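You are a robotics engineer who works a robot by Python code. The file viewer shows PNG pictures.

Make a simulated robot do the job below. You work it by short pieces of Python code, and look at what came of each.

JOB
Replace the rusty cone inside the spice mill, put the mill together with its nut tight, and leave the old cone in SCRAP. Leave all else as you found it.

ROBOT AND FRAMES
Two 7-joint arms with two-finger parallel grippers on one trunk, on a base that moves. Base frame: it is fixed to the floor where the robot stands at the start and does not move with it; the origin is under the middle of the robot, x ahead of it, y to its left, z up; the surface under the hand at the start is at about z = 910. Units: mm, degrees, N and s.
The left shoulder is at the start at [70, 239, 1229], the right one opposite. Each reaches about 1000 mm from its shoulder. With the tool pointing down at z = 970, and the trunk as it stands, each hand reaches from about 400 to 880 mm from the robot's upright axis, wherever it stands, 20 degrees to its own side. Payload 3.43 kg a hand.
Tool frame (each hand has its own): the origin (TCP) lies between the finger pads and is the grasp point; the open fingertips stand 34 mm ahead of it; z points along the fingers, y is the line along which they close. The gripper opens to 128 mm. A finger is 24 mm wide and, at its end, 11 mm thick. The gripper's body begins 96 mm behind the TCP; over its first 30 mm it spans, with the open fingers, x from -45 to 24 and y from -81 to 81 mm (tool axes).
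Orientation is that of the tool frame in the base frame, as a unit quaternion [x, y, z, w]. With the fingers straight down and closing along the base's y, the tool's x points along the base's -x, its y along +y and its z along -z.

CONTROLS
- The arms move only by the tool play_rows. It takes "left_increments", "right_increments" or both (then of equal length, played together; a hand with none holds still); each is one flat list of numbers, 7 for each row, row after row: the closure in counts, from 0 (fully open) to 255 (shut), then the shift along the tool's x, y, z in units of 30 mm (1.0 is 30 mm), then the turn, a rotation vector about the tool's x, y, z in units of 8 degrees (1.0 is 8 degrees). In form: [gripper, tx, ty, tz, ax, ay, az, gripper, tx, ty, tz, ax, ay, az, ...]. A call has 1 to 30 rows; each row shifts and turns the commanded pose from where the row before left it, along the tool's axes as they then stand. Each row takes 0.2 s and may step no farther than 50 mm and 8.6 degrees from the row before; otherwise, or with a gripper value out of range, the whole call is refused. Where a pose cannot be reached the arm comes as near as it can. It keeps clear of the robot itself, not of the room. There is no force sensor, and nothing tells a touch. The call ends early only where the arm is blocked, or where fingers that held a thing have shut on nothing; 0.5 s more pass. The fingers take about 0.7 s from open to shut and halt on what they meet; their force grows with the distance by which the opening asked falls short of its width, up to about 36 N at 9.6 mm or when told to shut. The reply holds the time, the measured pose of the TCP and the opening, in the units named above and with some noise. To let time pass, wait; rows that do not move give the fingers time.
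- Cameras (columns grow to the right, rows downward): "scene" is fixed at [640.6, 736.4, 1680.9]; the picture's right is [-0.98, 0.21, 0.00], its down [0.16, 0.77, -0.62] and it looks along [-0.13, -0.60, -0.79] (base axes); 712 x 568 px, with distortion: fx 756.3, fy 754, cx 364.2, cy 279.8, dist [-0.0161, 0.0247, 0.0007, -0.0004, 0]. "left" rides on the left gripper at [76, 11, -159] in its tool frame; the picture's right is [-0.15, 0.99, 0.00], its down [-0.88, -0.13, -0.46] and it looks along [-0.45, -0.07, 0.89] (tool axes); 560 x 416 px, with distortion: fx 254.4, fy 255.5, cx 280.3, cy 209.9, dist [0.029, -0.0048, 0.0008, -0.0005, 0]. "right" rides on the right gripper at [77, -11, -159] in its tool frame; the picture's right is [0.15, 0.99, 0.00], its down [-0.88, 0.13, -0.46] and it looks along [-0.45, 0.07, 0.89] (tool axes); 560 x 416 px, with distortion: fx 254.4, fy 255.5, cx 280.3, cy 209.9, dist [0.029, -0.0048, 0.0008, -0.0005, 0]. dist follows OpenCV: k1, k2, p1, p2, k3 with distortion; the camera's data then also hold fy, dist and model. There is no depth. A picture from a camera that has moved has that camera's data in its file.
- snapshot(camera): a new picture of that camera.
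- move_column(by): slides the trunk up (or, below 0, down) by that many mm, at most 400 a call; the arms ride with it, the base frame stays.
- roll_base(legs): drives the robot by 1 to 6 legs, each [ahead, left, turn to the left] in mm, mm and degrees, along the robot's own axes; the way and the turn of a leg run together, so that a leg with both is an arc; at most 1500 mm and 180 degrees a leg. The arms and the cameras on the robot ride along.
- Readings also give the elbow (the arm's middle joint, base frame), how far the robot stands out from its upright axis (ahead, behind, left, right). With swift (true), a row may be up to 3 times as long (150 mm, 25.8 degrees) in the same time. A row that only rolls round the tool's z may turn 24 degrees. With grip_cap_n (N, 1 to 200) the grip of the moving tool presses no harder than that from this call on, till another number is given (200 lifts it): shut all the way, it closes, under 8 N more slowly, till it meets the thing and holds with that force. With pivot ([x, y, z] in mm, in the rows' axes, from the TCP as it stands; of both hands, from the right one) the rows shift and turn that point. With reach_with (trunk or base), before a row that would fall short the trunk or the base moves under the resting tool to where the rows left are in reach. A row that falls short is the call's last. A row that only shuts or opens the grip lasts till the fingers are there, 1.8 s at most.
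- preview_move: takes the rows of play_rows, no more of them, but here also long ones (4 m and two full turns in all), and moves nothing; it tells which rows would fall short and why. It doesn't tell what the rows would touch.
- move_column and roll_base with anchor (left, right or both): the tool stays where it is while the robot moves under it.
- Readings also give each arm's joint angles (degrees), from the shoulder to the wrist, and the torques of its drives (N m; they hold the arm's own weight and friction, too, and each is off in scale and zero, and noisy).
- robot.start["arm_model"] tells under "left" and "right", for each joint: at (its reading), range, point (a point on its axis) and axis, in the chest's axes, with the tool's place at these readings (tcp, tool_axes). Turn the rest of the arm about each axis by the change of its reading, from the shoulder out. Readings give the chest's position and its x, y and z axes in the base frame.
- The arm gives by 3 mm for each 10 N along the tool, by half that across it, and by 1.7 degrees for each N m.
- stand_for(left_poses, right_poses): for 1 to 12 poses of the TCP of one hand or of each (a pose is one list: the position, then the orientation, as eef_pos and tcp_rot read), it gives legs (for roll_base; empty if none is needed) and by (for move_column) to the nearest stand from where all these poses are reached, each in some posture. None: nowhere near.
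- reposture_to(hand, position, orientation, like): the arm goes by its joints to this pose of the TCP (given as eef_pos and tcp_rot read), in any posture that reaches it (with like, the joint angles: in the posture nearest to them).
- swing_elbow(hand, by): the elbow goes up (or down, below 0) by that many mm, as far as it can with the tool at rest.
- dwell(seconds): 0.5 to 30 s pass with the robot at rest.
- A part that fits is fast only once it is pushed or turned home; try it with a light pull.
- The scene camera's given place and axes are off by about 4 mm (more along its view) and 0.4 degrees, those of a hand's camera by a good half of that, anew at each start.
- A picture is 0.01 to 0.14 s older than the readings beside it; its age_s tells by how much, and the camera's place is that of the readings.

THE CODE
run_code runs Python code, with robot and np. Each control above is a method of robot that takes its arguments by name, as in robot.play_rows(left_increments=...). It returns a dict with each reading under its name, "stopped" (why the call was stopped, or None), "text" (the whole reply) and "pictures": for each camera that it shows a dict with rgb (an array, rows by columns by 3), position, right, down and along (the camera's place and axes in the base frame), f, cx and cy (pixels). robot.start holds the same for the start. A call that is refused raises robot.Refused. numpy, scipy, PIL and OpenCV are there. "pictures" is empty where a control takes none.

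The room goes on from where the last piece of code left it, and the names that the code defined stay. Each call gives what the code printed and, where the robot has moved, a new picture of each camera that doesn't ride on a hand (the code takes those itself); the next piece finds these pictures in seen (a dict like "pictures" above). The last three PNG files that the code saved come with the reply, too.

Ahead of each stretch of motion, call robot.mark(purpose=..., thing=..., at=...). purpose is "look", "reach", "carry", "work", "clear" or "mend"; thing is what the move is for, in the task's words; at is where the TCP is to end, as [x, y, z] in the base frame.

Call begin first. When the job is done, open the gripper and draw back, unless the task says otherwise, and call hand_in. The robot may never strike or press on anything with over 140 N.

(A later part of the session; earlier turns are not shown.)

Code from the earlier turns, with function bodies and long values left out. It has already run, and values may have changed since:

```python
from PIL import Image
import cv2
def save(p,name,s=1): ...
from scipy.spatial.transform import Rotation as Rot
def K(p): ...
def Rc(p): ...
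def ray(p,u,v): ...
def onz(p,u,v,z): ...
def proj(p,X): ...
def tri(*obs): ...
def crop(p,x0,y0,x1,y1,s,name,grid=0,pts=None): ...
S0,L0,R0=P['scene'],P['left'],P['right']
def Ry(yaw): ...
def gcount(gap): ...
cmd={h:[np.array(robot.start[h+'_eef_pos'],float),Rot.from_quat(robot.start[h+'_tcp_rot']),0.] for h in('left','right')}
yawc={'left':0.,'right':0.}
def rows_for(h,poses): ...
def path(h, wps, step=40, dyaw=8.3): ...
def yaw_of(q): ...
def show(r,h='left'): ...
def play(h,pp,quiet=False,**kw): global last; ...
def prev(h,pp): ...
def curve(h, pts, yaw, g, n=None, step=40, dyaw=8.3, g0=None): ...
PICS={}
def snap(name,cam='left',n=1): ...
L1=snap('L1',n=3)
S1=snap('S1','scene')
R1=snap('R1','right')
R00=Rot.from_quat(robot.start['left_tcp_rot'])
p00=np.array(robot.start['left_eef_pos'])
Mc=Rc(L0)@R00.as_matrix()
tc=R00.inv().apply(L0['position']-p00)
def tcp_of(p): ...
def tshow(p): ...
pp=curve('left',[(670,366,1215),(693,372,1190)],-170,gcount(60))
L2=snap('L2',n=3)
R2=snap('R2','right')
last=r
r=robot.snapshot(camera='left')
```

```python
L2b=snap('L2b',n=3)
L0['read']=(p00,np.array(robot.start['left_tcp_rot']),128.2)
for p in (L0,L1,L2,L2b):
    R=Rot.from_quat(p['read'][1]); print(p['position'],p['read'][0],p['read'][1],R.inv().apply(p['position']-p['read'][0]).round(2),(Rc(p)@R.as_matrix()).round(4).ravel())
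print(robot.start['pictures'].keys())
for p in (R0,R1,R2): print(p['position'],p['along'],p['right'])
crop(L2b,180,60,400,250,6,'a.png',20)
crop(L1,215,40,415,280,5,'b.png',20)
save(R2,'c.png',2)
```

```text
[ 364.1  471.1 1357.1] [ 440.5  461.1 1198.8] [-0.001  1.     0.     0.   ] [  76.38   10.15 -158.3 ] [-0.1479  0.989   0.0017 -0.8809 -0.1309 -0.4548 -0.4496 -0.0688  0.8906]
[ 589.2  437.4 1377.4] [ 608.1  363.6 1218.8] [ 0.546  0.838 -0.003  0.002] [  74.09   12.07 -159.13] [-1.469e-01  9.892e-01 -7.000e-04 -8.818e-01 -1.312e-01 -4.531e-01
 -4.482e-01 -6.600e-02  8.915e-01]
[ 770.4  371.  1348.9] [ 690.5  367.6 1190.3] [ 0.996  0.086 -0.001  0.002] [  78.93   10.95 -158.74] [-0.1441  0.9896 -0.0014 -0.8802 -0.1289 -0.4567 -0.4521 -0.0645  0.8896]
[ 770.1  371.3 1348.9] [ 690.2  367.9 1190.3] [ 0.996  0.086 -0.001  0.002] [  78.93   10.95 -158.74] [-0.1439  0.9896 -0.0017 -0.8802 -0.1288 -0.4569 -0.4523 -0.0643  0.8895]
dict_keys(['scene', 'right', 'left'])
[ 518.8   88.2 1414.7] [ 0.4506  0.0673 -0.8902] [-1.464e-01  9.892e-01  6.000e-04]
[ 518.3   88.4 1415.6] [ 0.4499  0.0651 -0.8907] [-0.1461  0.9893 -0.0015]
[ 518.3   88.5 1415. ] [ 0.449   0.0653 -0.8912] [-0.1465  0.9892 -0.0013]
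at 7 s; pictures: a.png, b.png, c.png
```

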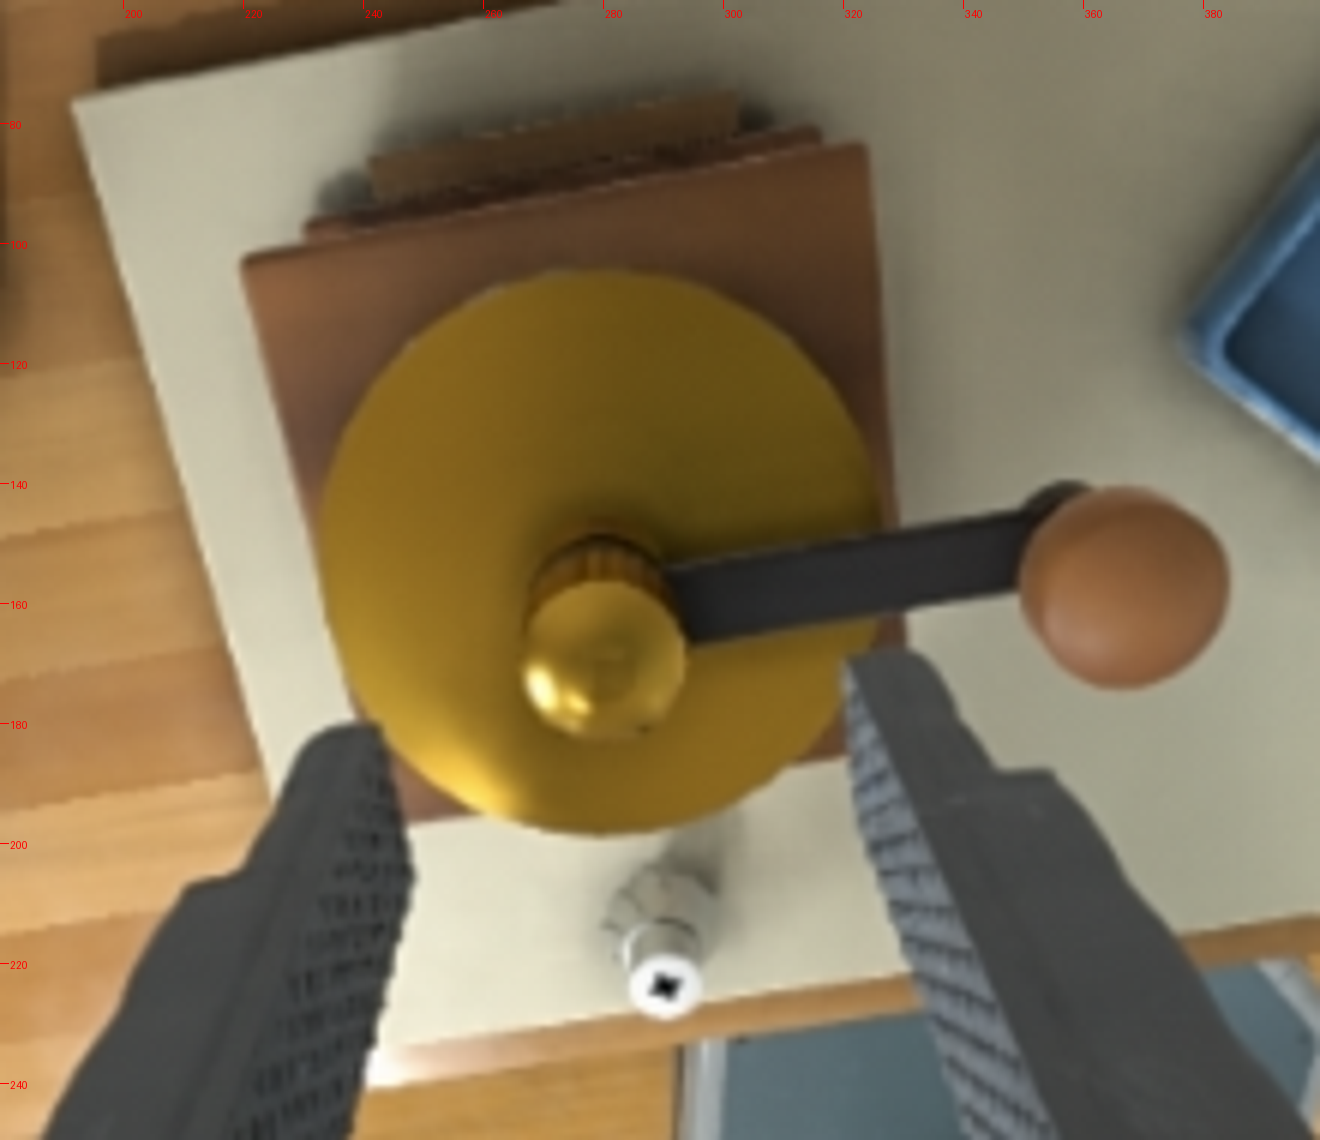

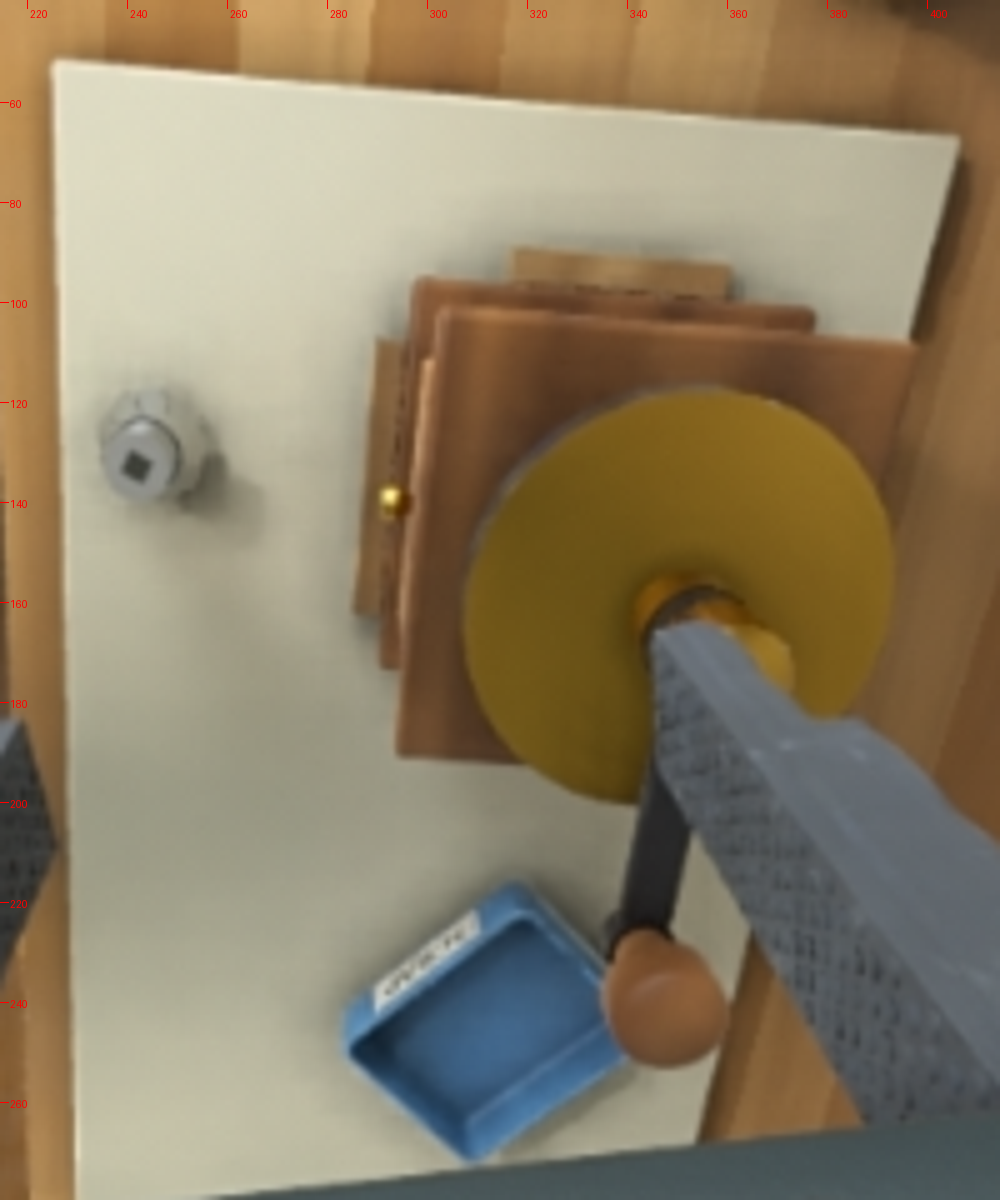

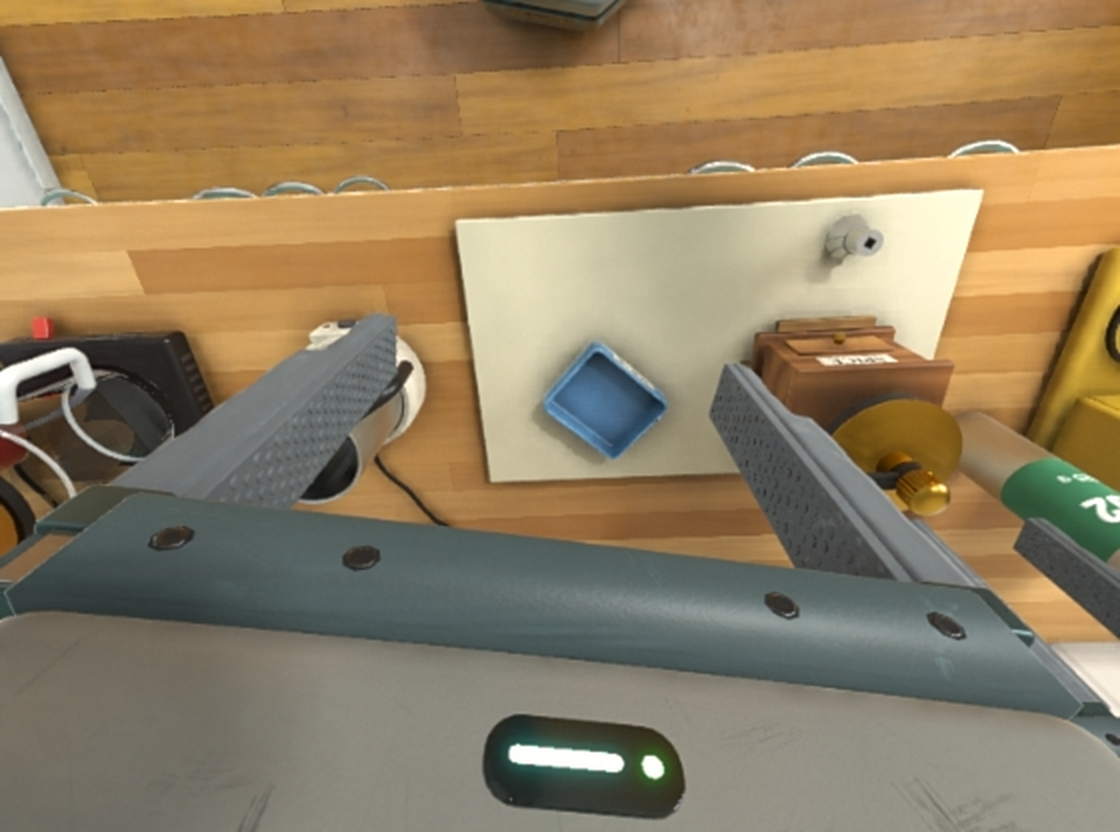

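```python
from scipy.optimize import least_squares
from scipy.ndimage import map_coordinates,gaussian_filter
def adj(p,x):
    q=dict(p); M=Rc(p)@Rot.from_rotvec(np.radians(x[3:6])).as_matrix().T
    q['position']=np.array(p['position'])+x[:3]; q['right'],q['down'],q['along']=M; return q
def proj(p,X):
    X=np.atleast_2d(np.array(X,float)); Xc=(X-p['position'])@Rc(p).T
    x=Xc[:,0]/Xc[:,2]; y=Xc[:,1]/Xc[:,2]; k1,k2,p1,p2,k3=p['dist']; r2=x*x+y*y; f=1+k1*r2+k2*r2*r2+k3*r2**3
    return np.c_[p['f']*(x*f+2*p1*x*y+p2*(r2+2*x*x))+p['cx'],p['fy']*(y*f+p1*(r2+2*y*y)+2*p2*x*y)+p['cy']]
def rect(cx,cy,z,yaw,a,b):
    c,s=np.cos(np.radians(yaw)),np.sin(np.radians(yaw))
    return np.array([[cx+c*i*a/2-s*j*b/2,cy+s*i*a/2+c*j*b/2,z] for i,j in((-1,-1),(1,-1),(1,1),(-1,1))]) # NR FR FL NL
cams={'S':S0,'R':R0,'L0':L0,'L1':L1,'L2':L2b}
obs=[('S','m0',291.3,200),('S','m1',88.5,261.5),('S','cone',372.5,396.3),('S','nut',215,364.5),('S','p3',313,447),('S','p0',270.5,345.3),('S','p1',150.8,387.3),('S','p2',184.5,498),
('R','m0',227,110),('R','m1',244.5,240.5),('R','m3',491,94.5),('R','cone',434.1,120.6),('R','nut',464,248.5),('R','p3',476.5,180.5),('R','p0',397,184.5),
('L0','m0',64.5,239.5),('L0','m3',280.5,165.5),('L0','cone',226.8,210.2),
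('L1','m3',225.3,51.5),('L1','m2',406.5,67.1),('L1','p3',302.1,100.7),('L1','p2',398.5,108.1),('L1','p0',293.9,190.9),('L1','cone',241.9,132.7),
('L2','m2',191.5,76.3),('L2','m1',525.5,8),('L2','m0',483.5,199.5),('L2','p2',219.5,102.5),('L2','p1',323.8,83.3),('L2','cone',290.3,223.8),('L2','nut',280.2,169.5)]
def unpack(x):
    C={k:adj(p,x[6*i:6*i+6]) for i,(k,p) in enumerate(cams.items())}; w=x[6*len(cams):]
    pts={'cone':w[11:14],'nut':w[14:17]}
    for i,q in enumerate(rect(*w[:6])): pts['m%d'%i]=q
    for i,q in enumerate(rect(*w[6:11],w[10])): pts['p%d'%i]=q
    return C,pts
def res(x):
    C,pts=unpack(x); r=[(proj(C[c],pts[n])[0]-(u,v))/0.5 for c,n,u,v in obs]
    for i,k in enumerate(cams): r.append(x[6*i:6*i+6]/(np.array([4,4,4,.4,.4,.4]) if k=='S' else np.array([2,2,2,.25,.25,.25])))
    return np.concatenate(r)
x0=np.r_[np.zeros(6*len(cams)),677,253,923,11,280,460, 693,372,1025,11,122, 547,349,970, 693,372,1120]
sol=least_squares(res,x0); C,pts=unpack(sol.x)
np.set_printoptions(suppress=True,linewidth=160)
print(sol.x[:30].reshape(-1,6).round(2)); print(sol.x[30:].round(2))
for o,e in zip(obs,sol.fun[:2*len(obs)].reshape(-1,2)*.5): print(o[:2],e.round(1),end='; ')
```

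```text
[[-0.37  1.93 -2.83 -0.1  -0.04 -0.24]
 [ 1.95 -0.79 -1.88 -0.16 -0.08 -0.15]
 [-0.49 -0.81  0.14 -0.2   0.02 -0.09]
 [-1.53 -0.17  1.24  0.14  0.24  0.  ]
 [ 0.15  1.29  1.21  0.26 -0.22 -0.01]]
[ 676.93  250.63  924.93   11.14  278.51  457.96  694.05  370.59 1022.1    11.31  124.55  547.46  347.76  966.43  693.84  370.47 1116.71]
('S', 'm0') [-0.2 -0.1]; ('S', 'm1') [ 0.2 -0.2]; ('S', 'cone') [-0.   0.2]; ('S', 'nut') [-0.  0.]; ('S', 'p3') [0.4 0.1]; ('S', 'p0') [-0.6  0.1]; ('S', 'p1') [0.4 0.1]; ('S', 'p2') [-0.2 -0.2]; ('R', 'm0') [-0.1  0. ]; ('R', 'm1') [ 0.2 -0.1]; ('R', 'm3') [-0.3 -0. ]; ('R', 'cone') [0.1 0.4]; ('R', 'nut') [-0.4  0.2]; ('R', 'p3') [ 0.2 -0.2]; ('R', 'p0') [ 0.2 -0.2]; ('L0', 'm0') [-0.1  0.1]; ('L0', 'm3') [-0.1  0.2]; ('L0', 'cone') [ 0.1 -0.3]; ('L1', 'm3') [-0.2 -0.1]; ('L1', 'm2') [ 0.1 -0.4]; ('L1', 'p3') [0.6 0.4]; ('L1', 'p2') [-0.1  0. ]; ('L1', 'p0') [-0.4 -0.2]; ('L1', 'cone') [-0.1  0.1]; ('L2', 'm2') [ 0.1 -0.2]; ('L2', 'm1') [ 0.1 -0. ]; ('L2', 'm0') [-0.4 -0.1]; ('L2', 'p2') [-0.3  0.3]; ('L2', 'p1') [ 0.3 -0.5]; ('L2', 'cone') [0.4 0.2]; ('L2', 'nut') [-0.2  0.3];
at 7 s; pictures: none, as the robot has not moved
```

```python
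SC=C['S']; RC=C['R']; xS=sol.x[:6].copy(); xR=sol.x[6:12].copy(); W=sol.x[30:].copy(); AX=np.array([694.0,370.5])
def circ(c,z,r,n=36,a0=0,a1=360):
    a=np.radians(np.linspace(a0,a1,n,endpoint=False)); return np.c_[c[0]+r*np.cos(a),c[1]+r*np.sin(a),np.full(n,z)]
def toolcam(p,M=None,t=None):
    q=dict(p); M=Mc if M is None else M; q['right'],q['down'],q['along']=M; q['position']=np.array([76.3,11,-158.8]) if t is None else t; return q
def montage(names,out):
    ims=[Image.open(n) for n in names]; Wd=sum(i.width for i in ims); H=max(i.height for i in ims)
    m=Image.new('RGB',(Wd,H)); x=0
    for i in ims: m.paste(i,(x,0)); x+=i.width
    m.save(out)
Sa=dict(SC); Sa['rgb']=((S0['rgb'].astype(float)+S1['rgb']+robot.start['pictures']['scene']['rgb'])/3).astype(np.uint8)
# front line of the stack as seen from the scene camera
dv=SC['position'][:2]-AX; dv/=np.linalg.norm(dv)
for z in range(1070,1125,5): print(z,proj(SC,[*(AX+13*dv),z]).round(1),proj(SC,[*AX,z]).round(1))
crop(Sa,185,340,250,410,14,'a.png',5,proj(SC,circ(AX,1116,13.3)))
crop(Sa,150,335,300,465,7,'b.png',10,proj(SC,circ(AX,1074,52,72)))
for i,(p,g) in enumerate(((L0,128.2),(L1,99.7),(L2b,60.4))):
    T=toolcam(p); names=[]
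    for sgn in(-1,1):
        q=proj(T,[[x,sgn*g/2,34] for x in(-12,0,12)]); c=q[1].round().astype(int)
        crop(p,c[0]-14,c[1]-24,c[0]+14,c[1]+24,9,'/tmp/f%d%d.png'%(i,sgn>0),10,q)
montage(['/tmp/f%d%d.png'%(i,j) for i in range(3) for j in range(2)],'c.png')
```

```text
1070 [[226.2 403.2]] [[222.8 391.5]]
1075 [[225.4 400.5]] [[221.9 388.8]]
1080 [[224.6 397.8]] [[221.1 386. ]]
1085 [[223.8 395. ]] [[220.3 383.2]]
1090 [[223.  392.2]] [[219.4 380.3]]
1095 [[222.1 389.4]] [[218.6 377.5]]
1100 [[221.3 386.5]] [[217.7 374.6]]
1105 [[220.4 383.6]] [[216.9 371.6]]
1110 [[219.5 380.7]] [[216.  368.6]]
1115 [[218.7 377.7]] [[215.1 365.6]]
1120 [[217.8 374.7]] [[214.2 362.6]]
at 7 s; pictures: f20.png, f21.png, c.png
```

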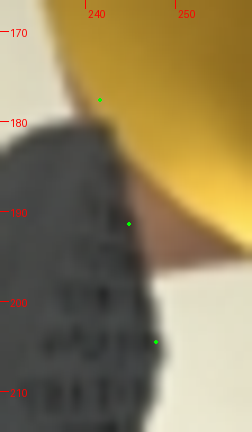

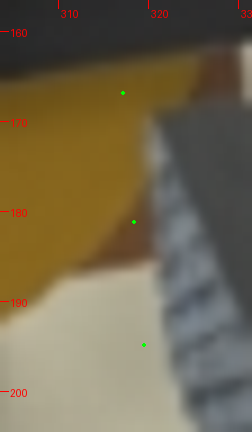

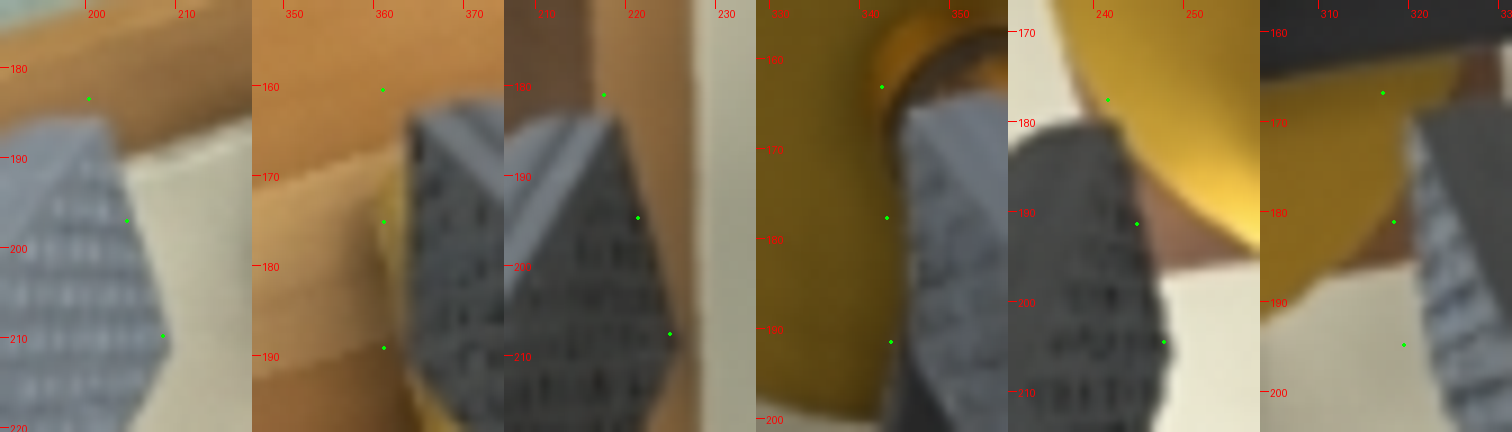

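```python
fo=[(128.2,-1,1,202.2,185.7),(128.2,-1,-1,209.5,211.3),(128.2,1,1,363.6,163.3),(128.2,1,-1,363.7,190.5),
(99.7,-1,1,219,183.3),(99.7,-1,-1,226,209.3),(99.7,1,1,344.8,165.8),(99.7,1,-1,345.7,193),
(60.4,-1,1,243,180.2),(60.4,-1,-1,248.8,206),(60.4,1,1,320,168.9),(60.4,1,-1,322,196.5)]
Mn=np.mean([Rc(p)@Rot.from_quat(p['read'][1]).as_matrix() for p in (L0,L1,L2b)],axis=0)
T0=toolcam(L0,Mn)
def res2(y):
    x=y[8:]; T=adj(T0,y[:6]); C,pts=unpack(x)
    r=[(proj(T,[sx*(12+y[7]),sy*(g/2+y[6]),34])[0]-(u,v))/0.5 for g,sy,sx,u,v in fo]
    r+=[y[:6]/np.array([2.3,2.3,2.3,.23,.23,.23]),y[6:8]/0.5]
    r+=[(proj(C[c],pts[n])[0]-(u,v))/0.4 for c,n,u,v in obs]
    for i,k in enumerate(cams):
        if k[0]=='L':
            R=Rot.from_quat(cams[k]['read'][1]); Rt=Rot.from_matrix(Rc(C[k]).T@Rc(T)); t=C[k]['position']-Rt.apply(T['position'])
            r+=[(t-cams[k]['read'][0])/1.0,(Rt*R.inv()).as_rotvec(degrees=True)/0.15]
        else: r.append(x[6*i:6*i+6]/(np.array([4,4,4,.4,.4,.4]) if k=='S' else np.array([2,2,2,.25,.25,.25])))
    return np.concatenate(r)
sol2=least_squares(res2,np.r_[np.zeros(8),sol.x]); y=sol2.x; print(y[:8].round(2),sol2.fun[:24].round(1)*.5); print(y[38:].round(2))
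TC=adj(T0,y[:6]); C,pts=unpack(y[8:])
def tcp_v(c,T=None):
    T=TC if T is None else T
    Rt=Rot.from_matrix(Rc(c).T@Rc(T)); return c['position']-Rt.apply(T['position']),Rt
for k in('L0','L1','L2'):
    t,Rt=tcp_v(C[k]); print(k,t.round(1),(t-cams[k]['read'][0]).round(1),(Rt*Rot.from_quat(cams[k]['read'][1]).inv()).as_rotvec(degrees=True).round(2))
Image.open('a.png').save('a2.png');Image.open('b.png').save('b2.png')
```

```text
[ 1.15 -1.1  -0.38  0.18  0.25  0.02  0.63 -0.31] [-0.25  0.05  0.3  -0.05 -0.05 -0.3  -0.15  0.25  0.1   0.1   0.15 -0.2   0.2  -0.15  0.2   0.1  -0.   -0.15  0.05  0.05 -0.25  0.35 -0.1  -0.2 ]
[ 675.56  251.42  922.96   11.13  279.25  459.06  692.69  371.52 1020.57   11.29  124.85  545.79  348.71  964.74  692.4   371.24 1115.42]
L0 [ 440.1  460.9 1198.8] [-0.4 -0.2 -0. ] [-0.06  0.03 -0.09]
L1 [ 608.4  362.9 1219.3] [ 0.3 -0.7  0.5] [ 0.07 -0.   -0.03]
L2 [ 690.2  368.7 1190.6] [-0.   0.8  0.3] [0.05 0.01 0.1 ]
at 7 s; pictures: a2.png, b2.png
```

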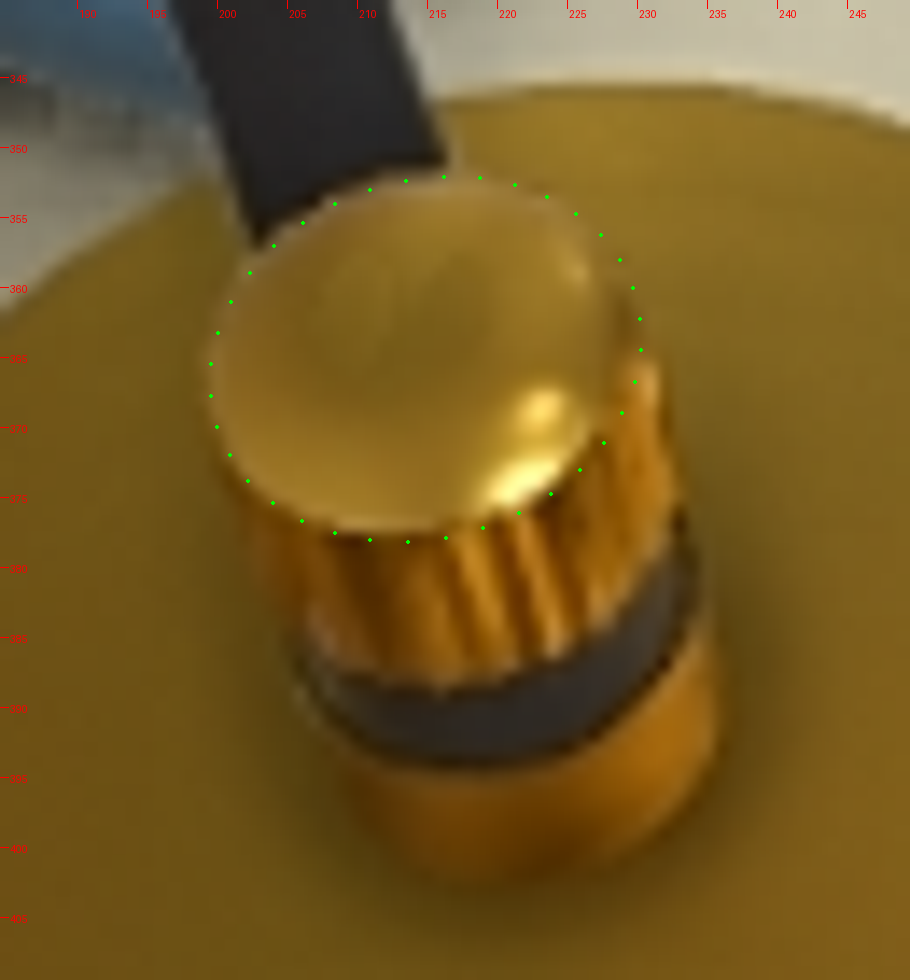

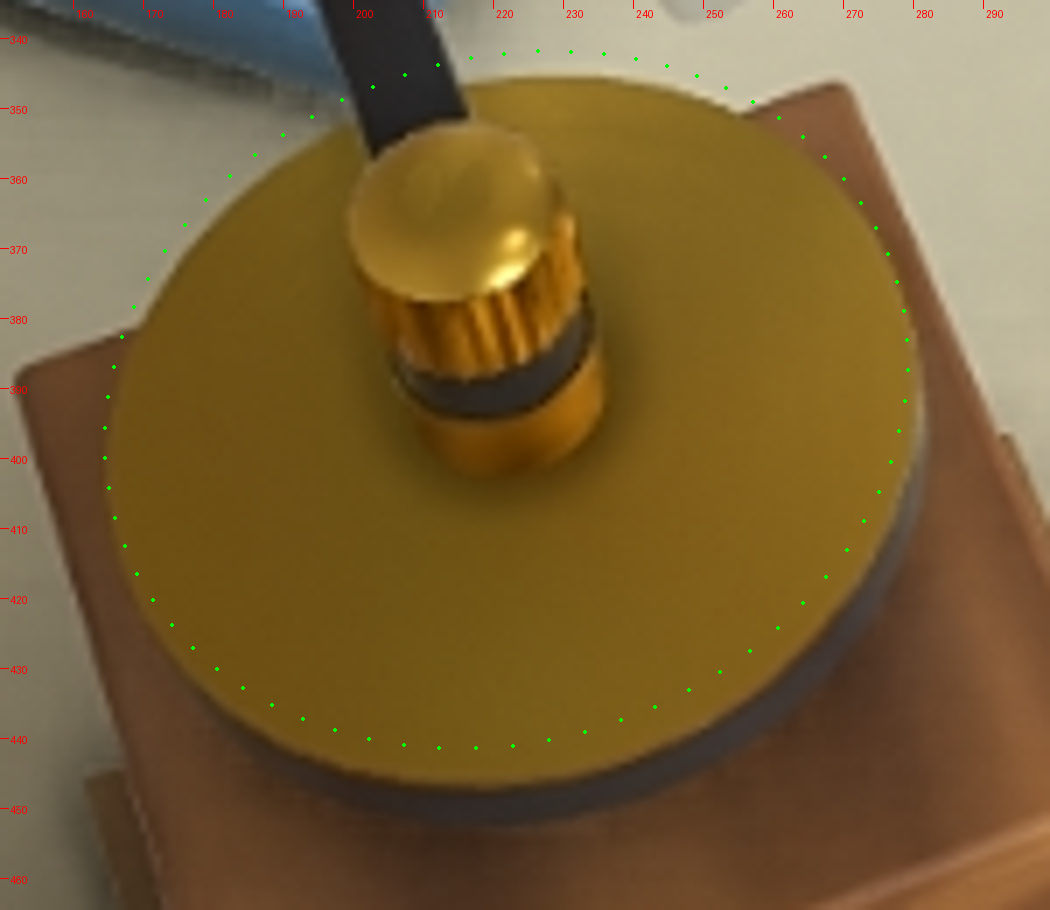

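```python
SC=C['S']; RC=C['R']; xS=y[8:14].copy(); xR=y[14:20].copy(); W=y[38:].copy(); AX=np.array([692.6,371.4])
MAT=rect(*W[:6]); PLATE=rect(*W[6:11],W[10])
def cam_from_tcp(p,t,R):
    q=dict(p); q['position']=t+R.apply(TC['position']); q['right'],q['down'],q['along']=Rc(TC)@R.as_matrix().T; return q
def gmask(gap):
    m=np.zeros((416,560),np.uint8)
    cv2.fillPoly(m,[np.array([(0,416),(0,385),(33,352),(85,294),(497,251),(556,300),(560,416)],np.int32)],1)
    for s in(-1,1):
        for box in ([[x,s*yy,z] for x in(-14,14) for yy in(gap/2-2,gap/2+15) for z in(36,-90)],[[x,s*yy,z] for x in(-15,15) for yy,z in((gap/2-2,10),(gap/2+25,10),(gap/2+32,-90),(gap/2-2,-90))]):
            cv2.fillConvexPoly(m,cv2.convexHull(proj(TC,box).astype(np.int32)),1)
    return cv2.dilate(m,np.ones((5,5),np.uint8))
def edges_of(poly,n):
    Ps=[];Ts=[]
    for i in range(len(poly)):
        a,b=poly[i],poly[(i+1)%len(poly)]
        for s in np.linspace(.06,.94,n): Ps.append(a+(b-a)*s);Ts.append((b-a)/np.linalg.norm(b-a))
    return np.array(Ps),np.array(Ts)
def circ_t(c,z,r,n=72,a0=0,a1=360):
    X=circ(c,z,r,n,a0,a1); T=np.c_[-(X[:,1]-c[1]),X[:,0]-c[0],np.zeros(n)]/r; return X,T
def find_edges(c,X,T,rng=3,mask=None,thr=5):
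    im=gaussian_filter(c['rgb'].astype(float),(0.5,0.5,0)); H,Wd=im.shape[:2]
    u=proj(c,X); t=proj(c,X+T*.2)-u; t/=np.linalg.norm(t,axis=1)[:,None]; n=np.c_[-t[:,1],t[:,0]]
    Xc=(X-c['position'])@Rc(c).T
    ok=(Xc[:,2]>50)&(np.hypot(Xc[:,0],Xc[:,1])<1.5*Xc[:,2])&(u[:,0]>5)&(u[:,0]<Wd-6)&(u[:,1]>5)&(u[:,1]<H-6)
    if mask is not None: ok&=mask[np.clip(u[:,1].round(),0,H-1).astype(int),np.clip(u[:,0].round(),0,Wd-1).astype(int)]==0
    s=np.arange(-rng,rng+.01,.1); q=u[:,None,:]+n[:,None,:]*s[None,:,None]
    def samp(q): return np.stack([map_coordinates(im[...,k],[q[...,1],q[...,0]],order=3,mode='nearest') for k in range(3)],-1)
    q=np.clip(q,-5,1000)
    g=np.linalg.norm(samp(q+n[:,None,:]*.6)-samp(q-n[:,None,:]*.6),axis=-1); j=g.argmax(1)
    ok&=(g.max(1)>thr)&(j>0)&(j<len(s)-1)
    return ok,u+n*s[j][:,None],n
def hull_mask(m,c,X):
    cv2.fillConvexPoly(m,cv2.convexHull(np.clip(proj(c,X),-2000,2000).astype(np.int32)),1)
def localize(p,name=None,held_r=0,extra=(),verbose=True):
    t0=p['read'][0]; Rr=Rot.from_quat(p['read'][1]); x=np.zeros(6)
    mk=lambda x: cam_from_tcp(p,t0+x[:3],Rot.from_rotvec(x[3:],degrees=True)*Rr)
    for rng in(4,2,1.5):
        c=mk(x); m=gmask(p['read'][2])
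        if held_r: hull_mask(m,TC,np.r_[circ((0,0),10,held_r),circ((0,0),50,held_r)])
        m1=m.copy(); hull_mask(m1,c,np.r_[circ(AX,1066,56),circ(AX,1050,56)])
        m2=m1.copy(); hull_mask(m2,c,np.r_[rect(*W[6:10],134,134),rect(W[6],W[7],925,W[9],150,150)])
        D=[]
        for (X,T),mm in [(edges_of(PLATE,20),m1),(edges_of(MAT,40),m2)]+[(e,m) for e in extra]:
            ok,e,n=find_edges(c,X,T,rng,mm,8); D.append((X[ok],e[ok],n[ok]))
        X,e,n=[np.concatenate(k) for k in zip(*D)]
        def f(x):
            d=((proj(mk(x),X)-e)*n).sum(1)/0.4
            return np.r_[np.sign(d)*np.sqrt(np.log1p(d*d))*.5,x[:3]/1.0,x[3:]/0.12]
        x=least_squares(f,x).x
    c=mk(x); d=((proj(c,X)-e)*n).sum(1); t,R=tcp_v(c)
    if verbose: print('vision tcp',t.round(2),'minus reading',x.round(2),'yaw %.2f'%yaw_of(R.as_quat()),'tilt',np.degrees(R.apply([0,0,1])[:2]).round(2),'n',[len(k[0]) for k in D],'med',np.median(abs(d)).round(2))
    if name: crop(c,0,0,560,320,3,name,0,e)
    c['tcp']=t; c['R']=R
    return c
for p in (L1,L2b): c=localize(p)
def go_to(actual,target): return cmd['left'][0]+np.array(target,float)-np.array(actual)
tgt=go_to(c['tcp'],[*AX,1136])
pp=curve('left',[tgt+(0,0,30),tgt],-188,gcount(44),n=4)
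r=play('left',pp)
L3=snap('L3',n=3); c=localize(L3,'a.png')
```

```text
vision tcp [ 608.76  362.82 1218.4 ] minus reading [ 0.66 -0.78 -0.4   0.06 -0.04  0.02] yaw -66.15 tilt [ 0.04 -0.35] n [45, 83] med 0.11
vision tcp [ 689.33  368.43 1188.97] minus reading [-0.87  0.53 -1.33  0.03 -0.04  0.16] yaw -169.97 tilt [-0.05 -0.21] n [39, 126] med 0.1
t 8.4 stop None pos [693.7, 373.5, 1138.4] err [-2.6 -1.5  1.4] yaw 171.9 tilt [-0.01 -0.11] gap 44.2
  j [-60.4, 139.0, 59.7, 74.9, 113.6, -86.6, -160.8] tq [24.09, 6.84, 11.24, -4.14, 0.11, 0.01, -0.01] elb [374.3, 501.8, 1381.8] chest [4.5, 2.1, 1229.8]
vision tcp [ 692.23  372.67 1136.64] minus reading [-1.47 -0.83 -1.76  0.05 -0.07  0.1 ] yaw 171.95 tilt [ 0.07 -0.06] n [41, 71] med 0.19
at 8 s; pictures: scene, a.png
```

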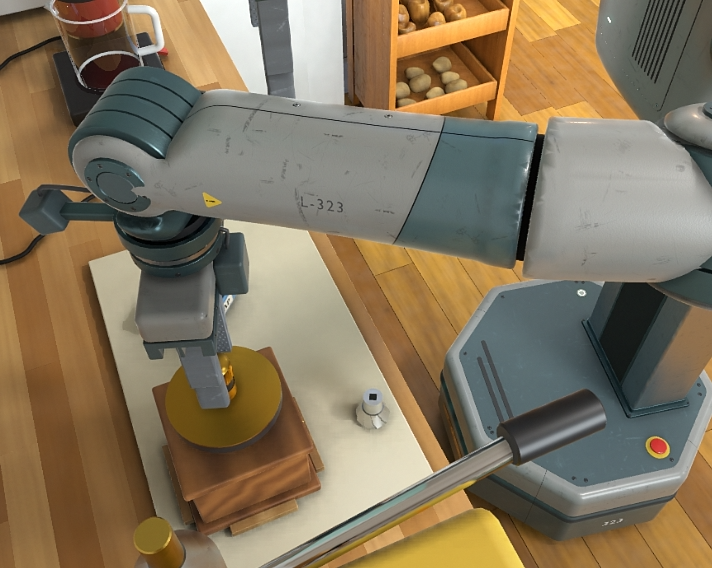

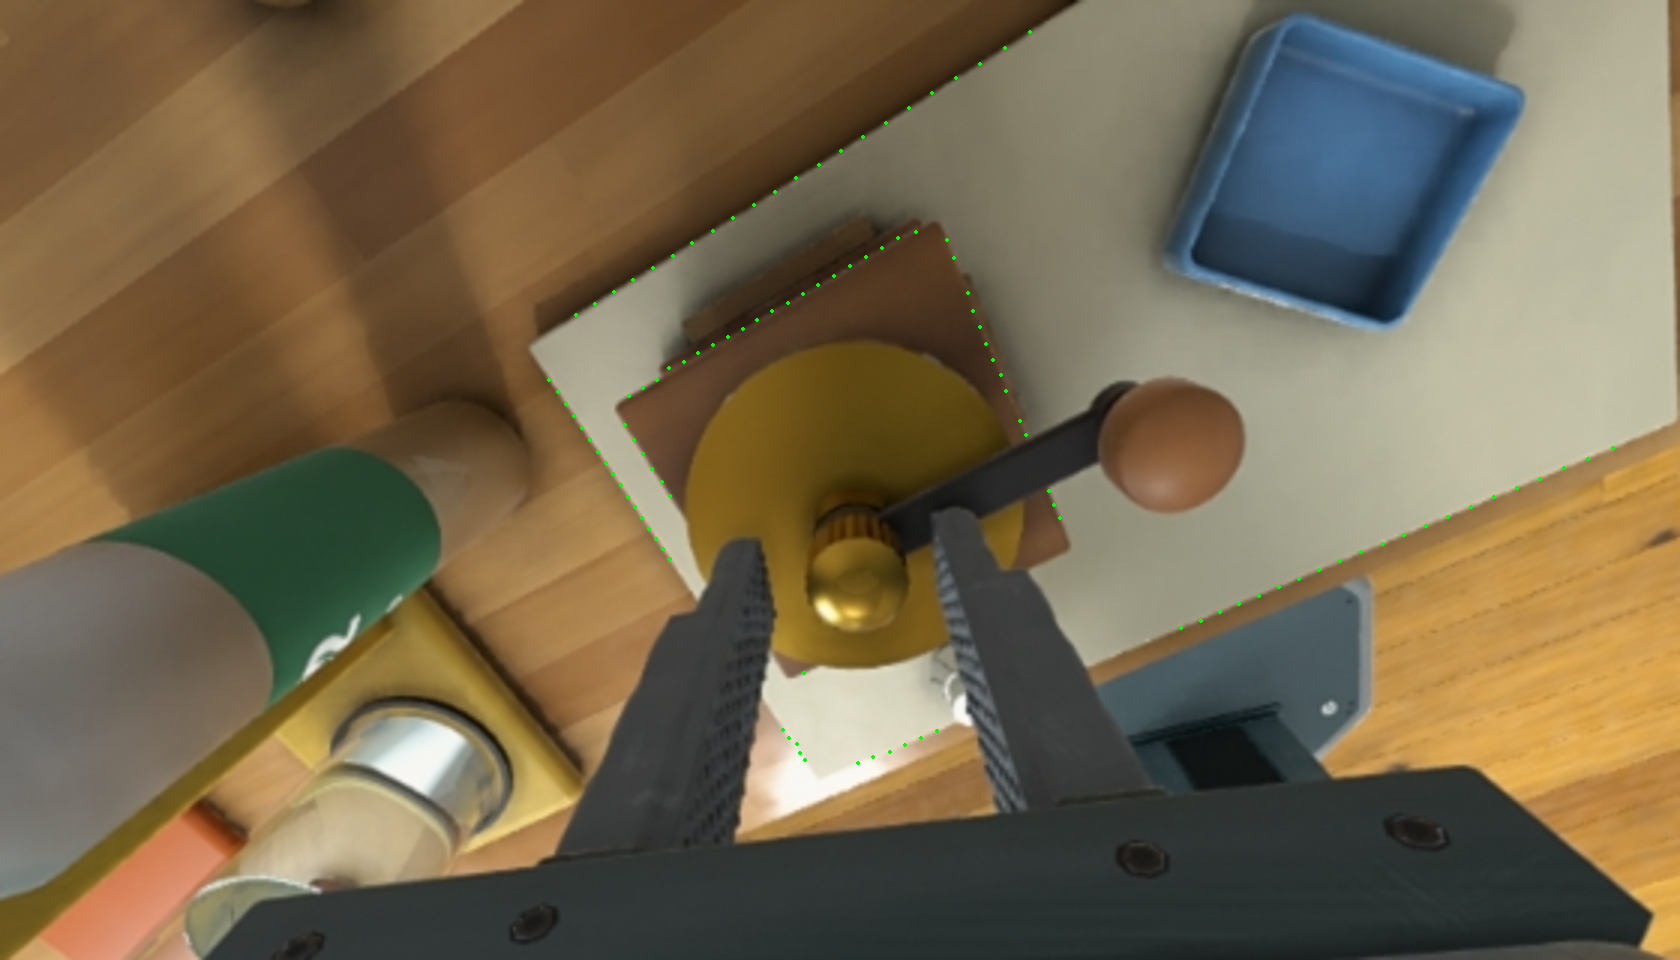

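```python
def fit_circle(c,c0,z,r,free=('x','y','r'),a0=0,a1=360,mask=None,rngs=(3,2,1.2),n=72,thr=6):
    v=dict(x=c0[0],y=c0[1],z=z,r=r)
    for rng in rngs:
        X,T=circ_t((v['x'],v['y']),v['z'],v['r'],n,a0,a1); ok,e,nn=find_edges(c,X,T,rng,mask,thr)
        def f(x):
            w=dict(v); w.update(zip(free,x)); return ((proj(c,circ((w['x'],w['y']),w['z'],w['r'],n,a0,a1))-e)*nn).sum(1)[ok]
        s=least_squares(f,[v[k] for k in free],loss='cauchy',f_scale=.4); v.update(zip(free,s.x))
    v={k:round(float(x),2) for k,x in v.items()}; v['n']=int(ok.sum()); v['med']=round(float(np.median(abs(s.fun))),2)
    return v,e[ok]
c3=c
for nm,cc,g in (('L1',C['L1'],99.7),('L2',C['L2'],60.4),('L3',c3,44.2)):
    print(nm,fit_circle(cc,AX,1064,53,mask=gmask(g))[0])
    if nm!='L1': print('   nut',fit_circle(cc,AX,1115.4,13,a0=80,a1=280)[0])
print('S',fit_circle(SC,AX,1064,53)[0])
crop(c3,225,105,350,230,9,'a.png',10,proj(c3,np.r_[circ(AX,1115.4,13),circ(AX,1064,53,72),circ(AX,1097.3,13,12,-70,70)]))
```

```text
L1 {'x': 693.98, 'y': 370.89, 'z': 1064.0, 'r': 53.44, 'n': 52, 'med': 0.09}
L2 {'x': 691.97, 'y': 371.51, 'z': 1064.0, 'r': 53.55, 'n': 56, 'med': 0.1}
   nut {'x': 691.75, 'y': 370.9, 'z': 1115.4, 'r': 12.69, 'n': 70, 'med': 0.19}
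L3 {'x': 691.34, 'y': 371.33, 'z': 1064.0, 'r': 53.31, 'n': 44, 'med': 0.11}
   nut {'x': 691.06, 'y': 370.57, 'z': 1115.4, 'r': 12.69, 'n': 67, 'med': 0.14}
S {'x': 692.86, 'y': 370.94, 'z': 1064.0, 'r': 53.38, 'n': 67, 'med': 0.11}
at 8 s; pictures: a.png
```

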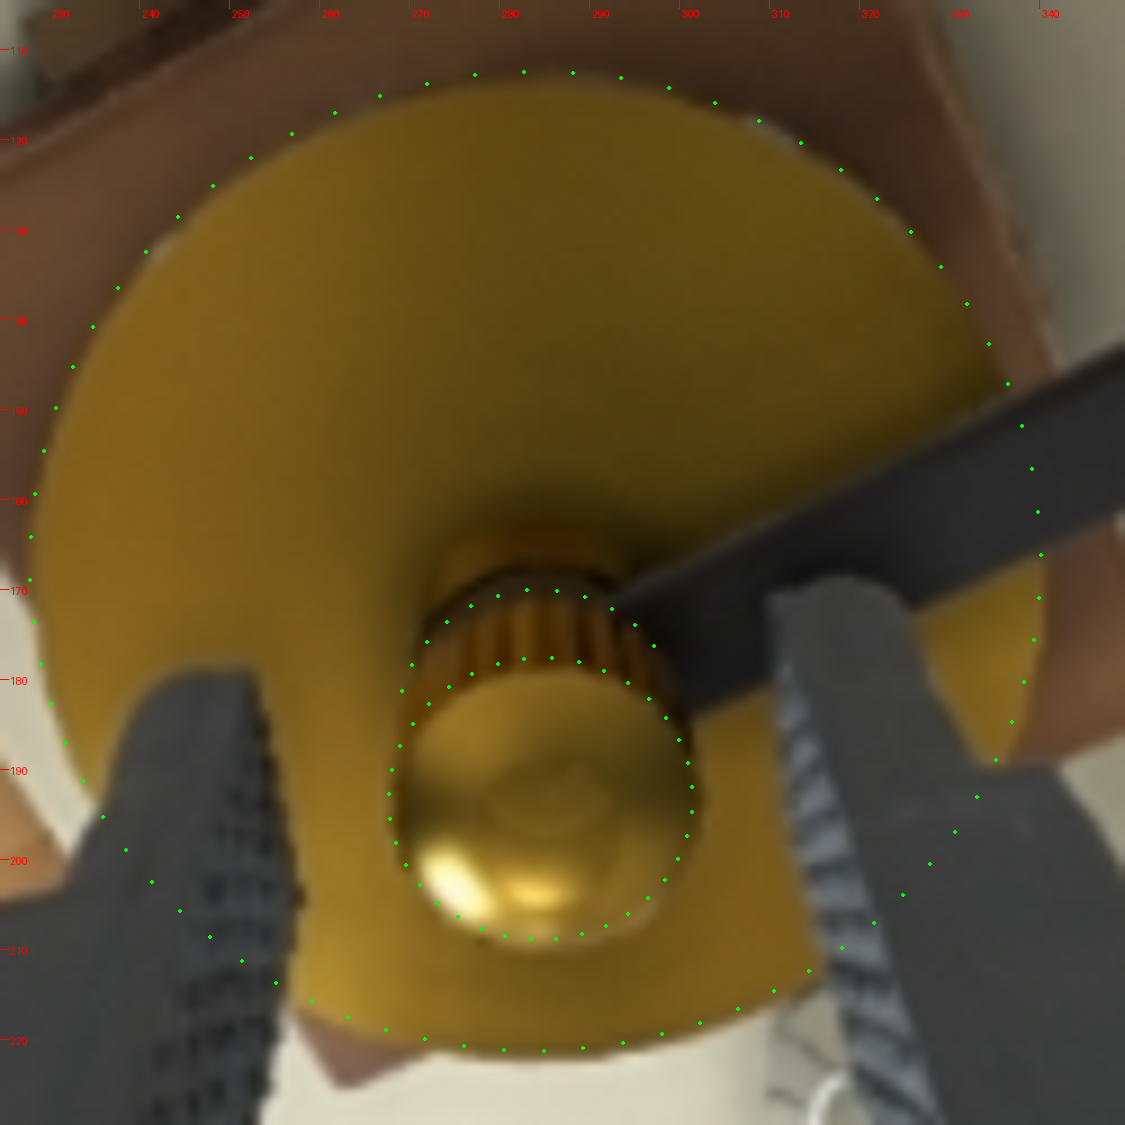

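```python
_rf=rows_for
def rows_for(h,poses): return [round(v,6)+0. for v in _rf(h,poses)]
def roll(h,yaw,step=24):
    y0=yawc[h]; n=int(np.ceil(abs(yaw-y0)/step-1e-9)); return [(cmd[h][0].copy(),y0+(yaw-y0)*i/n,cmd[h][2]) for i in range(1,n+1)]
t=cmd['left'][0]+(-0.3,-1.9,-0.5)
r=play('left',[(t,-188,gcount(36)),(t,-188,255)])
L4=snap('L4',n=2); c=localize(L4)
robot.mark(purpose='work',thing='nut',at=[693,371,1137])
r=play('left',roll('left',-148,10))
L5=snap('L5',n=2); c=localize(L5); crop(L4,180,90,440,250,4,'/tmp/1.jpg');crop(L5,180,90,440,250,4,'/tmp/2.jpg'); montage(['/tmp/1.jpg','/tmp/2.jpg'],'a.png')
```

```text
t 9.8 stop None pos [694.5, 373.1, 1138.2] err [-1.5  0.   1.7] yaw 172.0 tilt [-0.13 -0.22] gap 25.4
  j [-60.3, 139.0, 59.7, 75.0, 113.7, -86.6, -160.6] tq [24.66, 7.68, 11.67, -2.4, 0.75, -0.07, -0.08] elb [375.0, 497.9, 1383.1] chest [6.9, 3.6, 1228.5]
vision tcp [ 692.5   371.3  1136.56] minus reading [-2.   -1.8  -1.64  0.07 -0.03  0.05] yaw 172.03 tilt [-0.1  -0.15] n [43, 73] med 0.1
t 11.1 stop None pos [694.0, 373.0, 1138.3] err [-2.  -0.1  1.8] yaw -148.1 tilt [-0.08 -0.14] gap 25.4
  j [-58.7, 139.8, 56.4, 75.2, 115.6, -85.0, -121.2] tq [23.8, 8.56, 12.22, -3.02, 0.94, 0.39, -0.04] elb [373.7, 492.4, 1392.3] chest [4.2, 2.2, 1229.1]
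vision tcp [ 692.36  371.49 1136.66] minus reading [-1.64 -1.51 -1.64  0.1  -0.01  0.05] yaw -148.01 tilt [-0.07 -0.04] n [41, 117] med 0.1
at 11 s; pictures: scene
```

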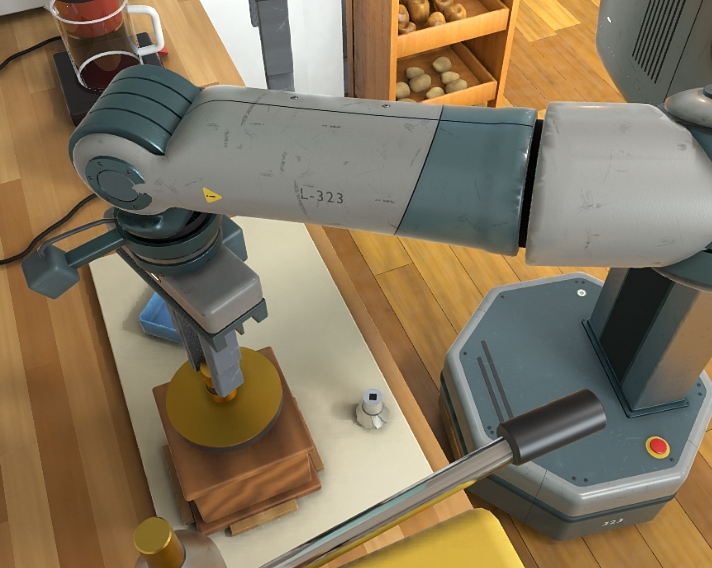

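```python
from PIL import ImageDraw
def cr(p,x0,y0,x1,y1,s,grid=0,pts=None,gain=1):
    x0,y0,x1,y1=map(int,(x0,y0,x1,y1))
    a=p['rgb'] if gain==1 else (255*(p['rgb']/255.)**(1/gain)).astype(np.uint8)
    im=Image.fromarray(a).crop((x0,y0,x1,y1)).resize(((x1-x0)*s,(y1-y0)*s),Image.BICUBIC)
    d=ImageDraw.Draw(im)
    if grid:
        for x in range((x0//grid+1)*grid,x1,grid):
            X=(x-x0+.5)*s; d.line([(X,0),(X,8)],fill='red'); d.text((X+2,8),str(x),fill='red')
        for y in range((y0//grid+1)*grid,y1,grid):
            Y=(y-y0+.5)*s; d.line([(0,Y),(8,Y)],fill='red'); d.text((10,Y-4),str(y),fill='red')
    if pts is not None:
        for u,v in pts:
            X=(u-x0+.5)*s;Y=(v-y0+.5)*s; d.ellipse([X-1.5,Y-1.5,X+1.5,Y+1.5],fill=(0,255,0))
    return im
def mont(ims,out):
    m=Image.new('RGB',(sum(i.width for i in ims),max(i.height for i in ims))); x=0
    for i in ims: m.paste(i,(x,0)); x+=i.width
    m.save(out)
mont([cr(L4,220,100,440,260,4),cr(L5,220,100,440,260,4)],'a.png')
mont([cr(L4,255,155,315,220,12,10),cr(L5,255,155,315,220,12,10)],'b.png')
```

```text
at 11 s; pictures: a.png, b.png
```

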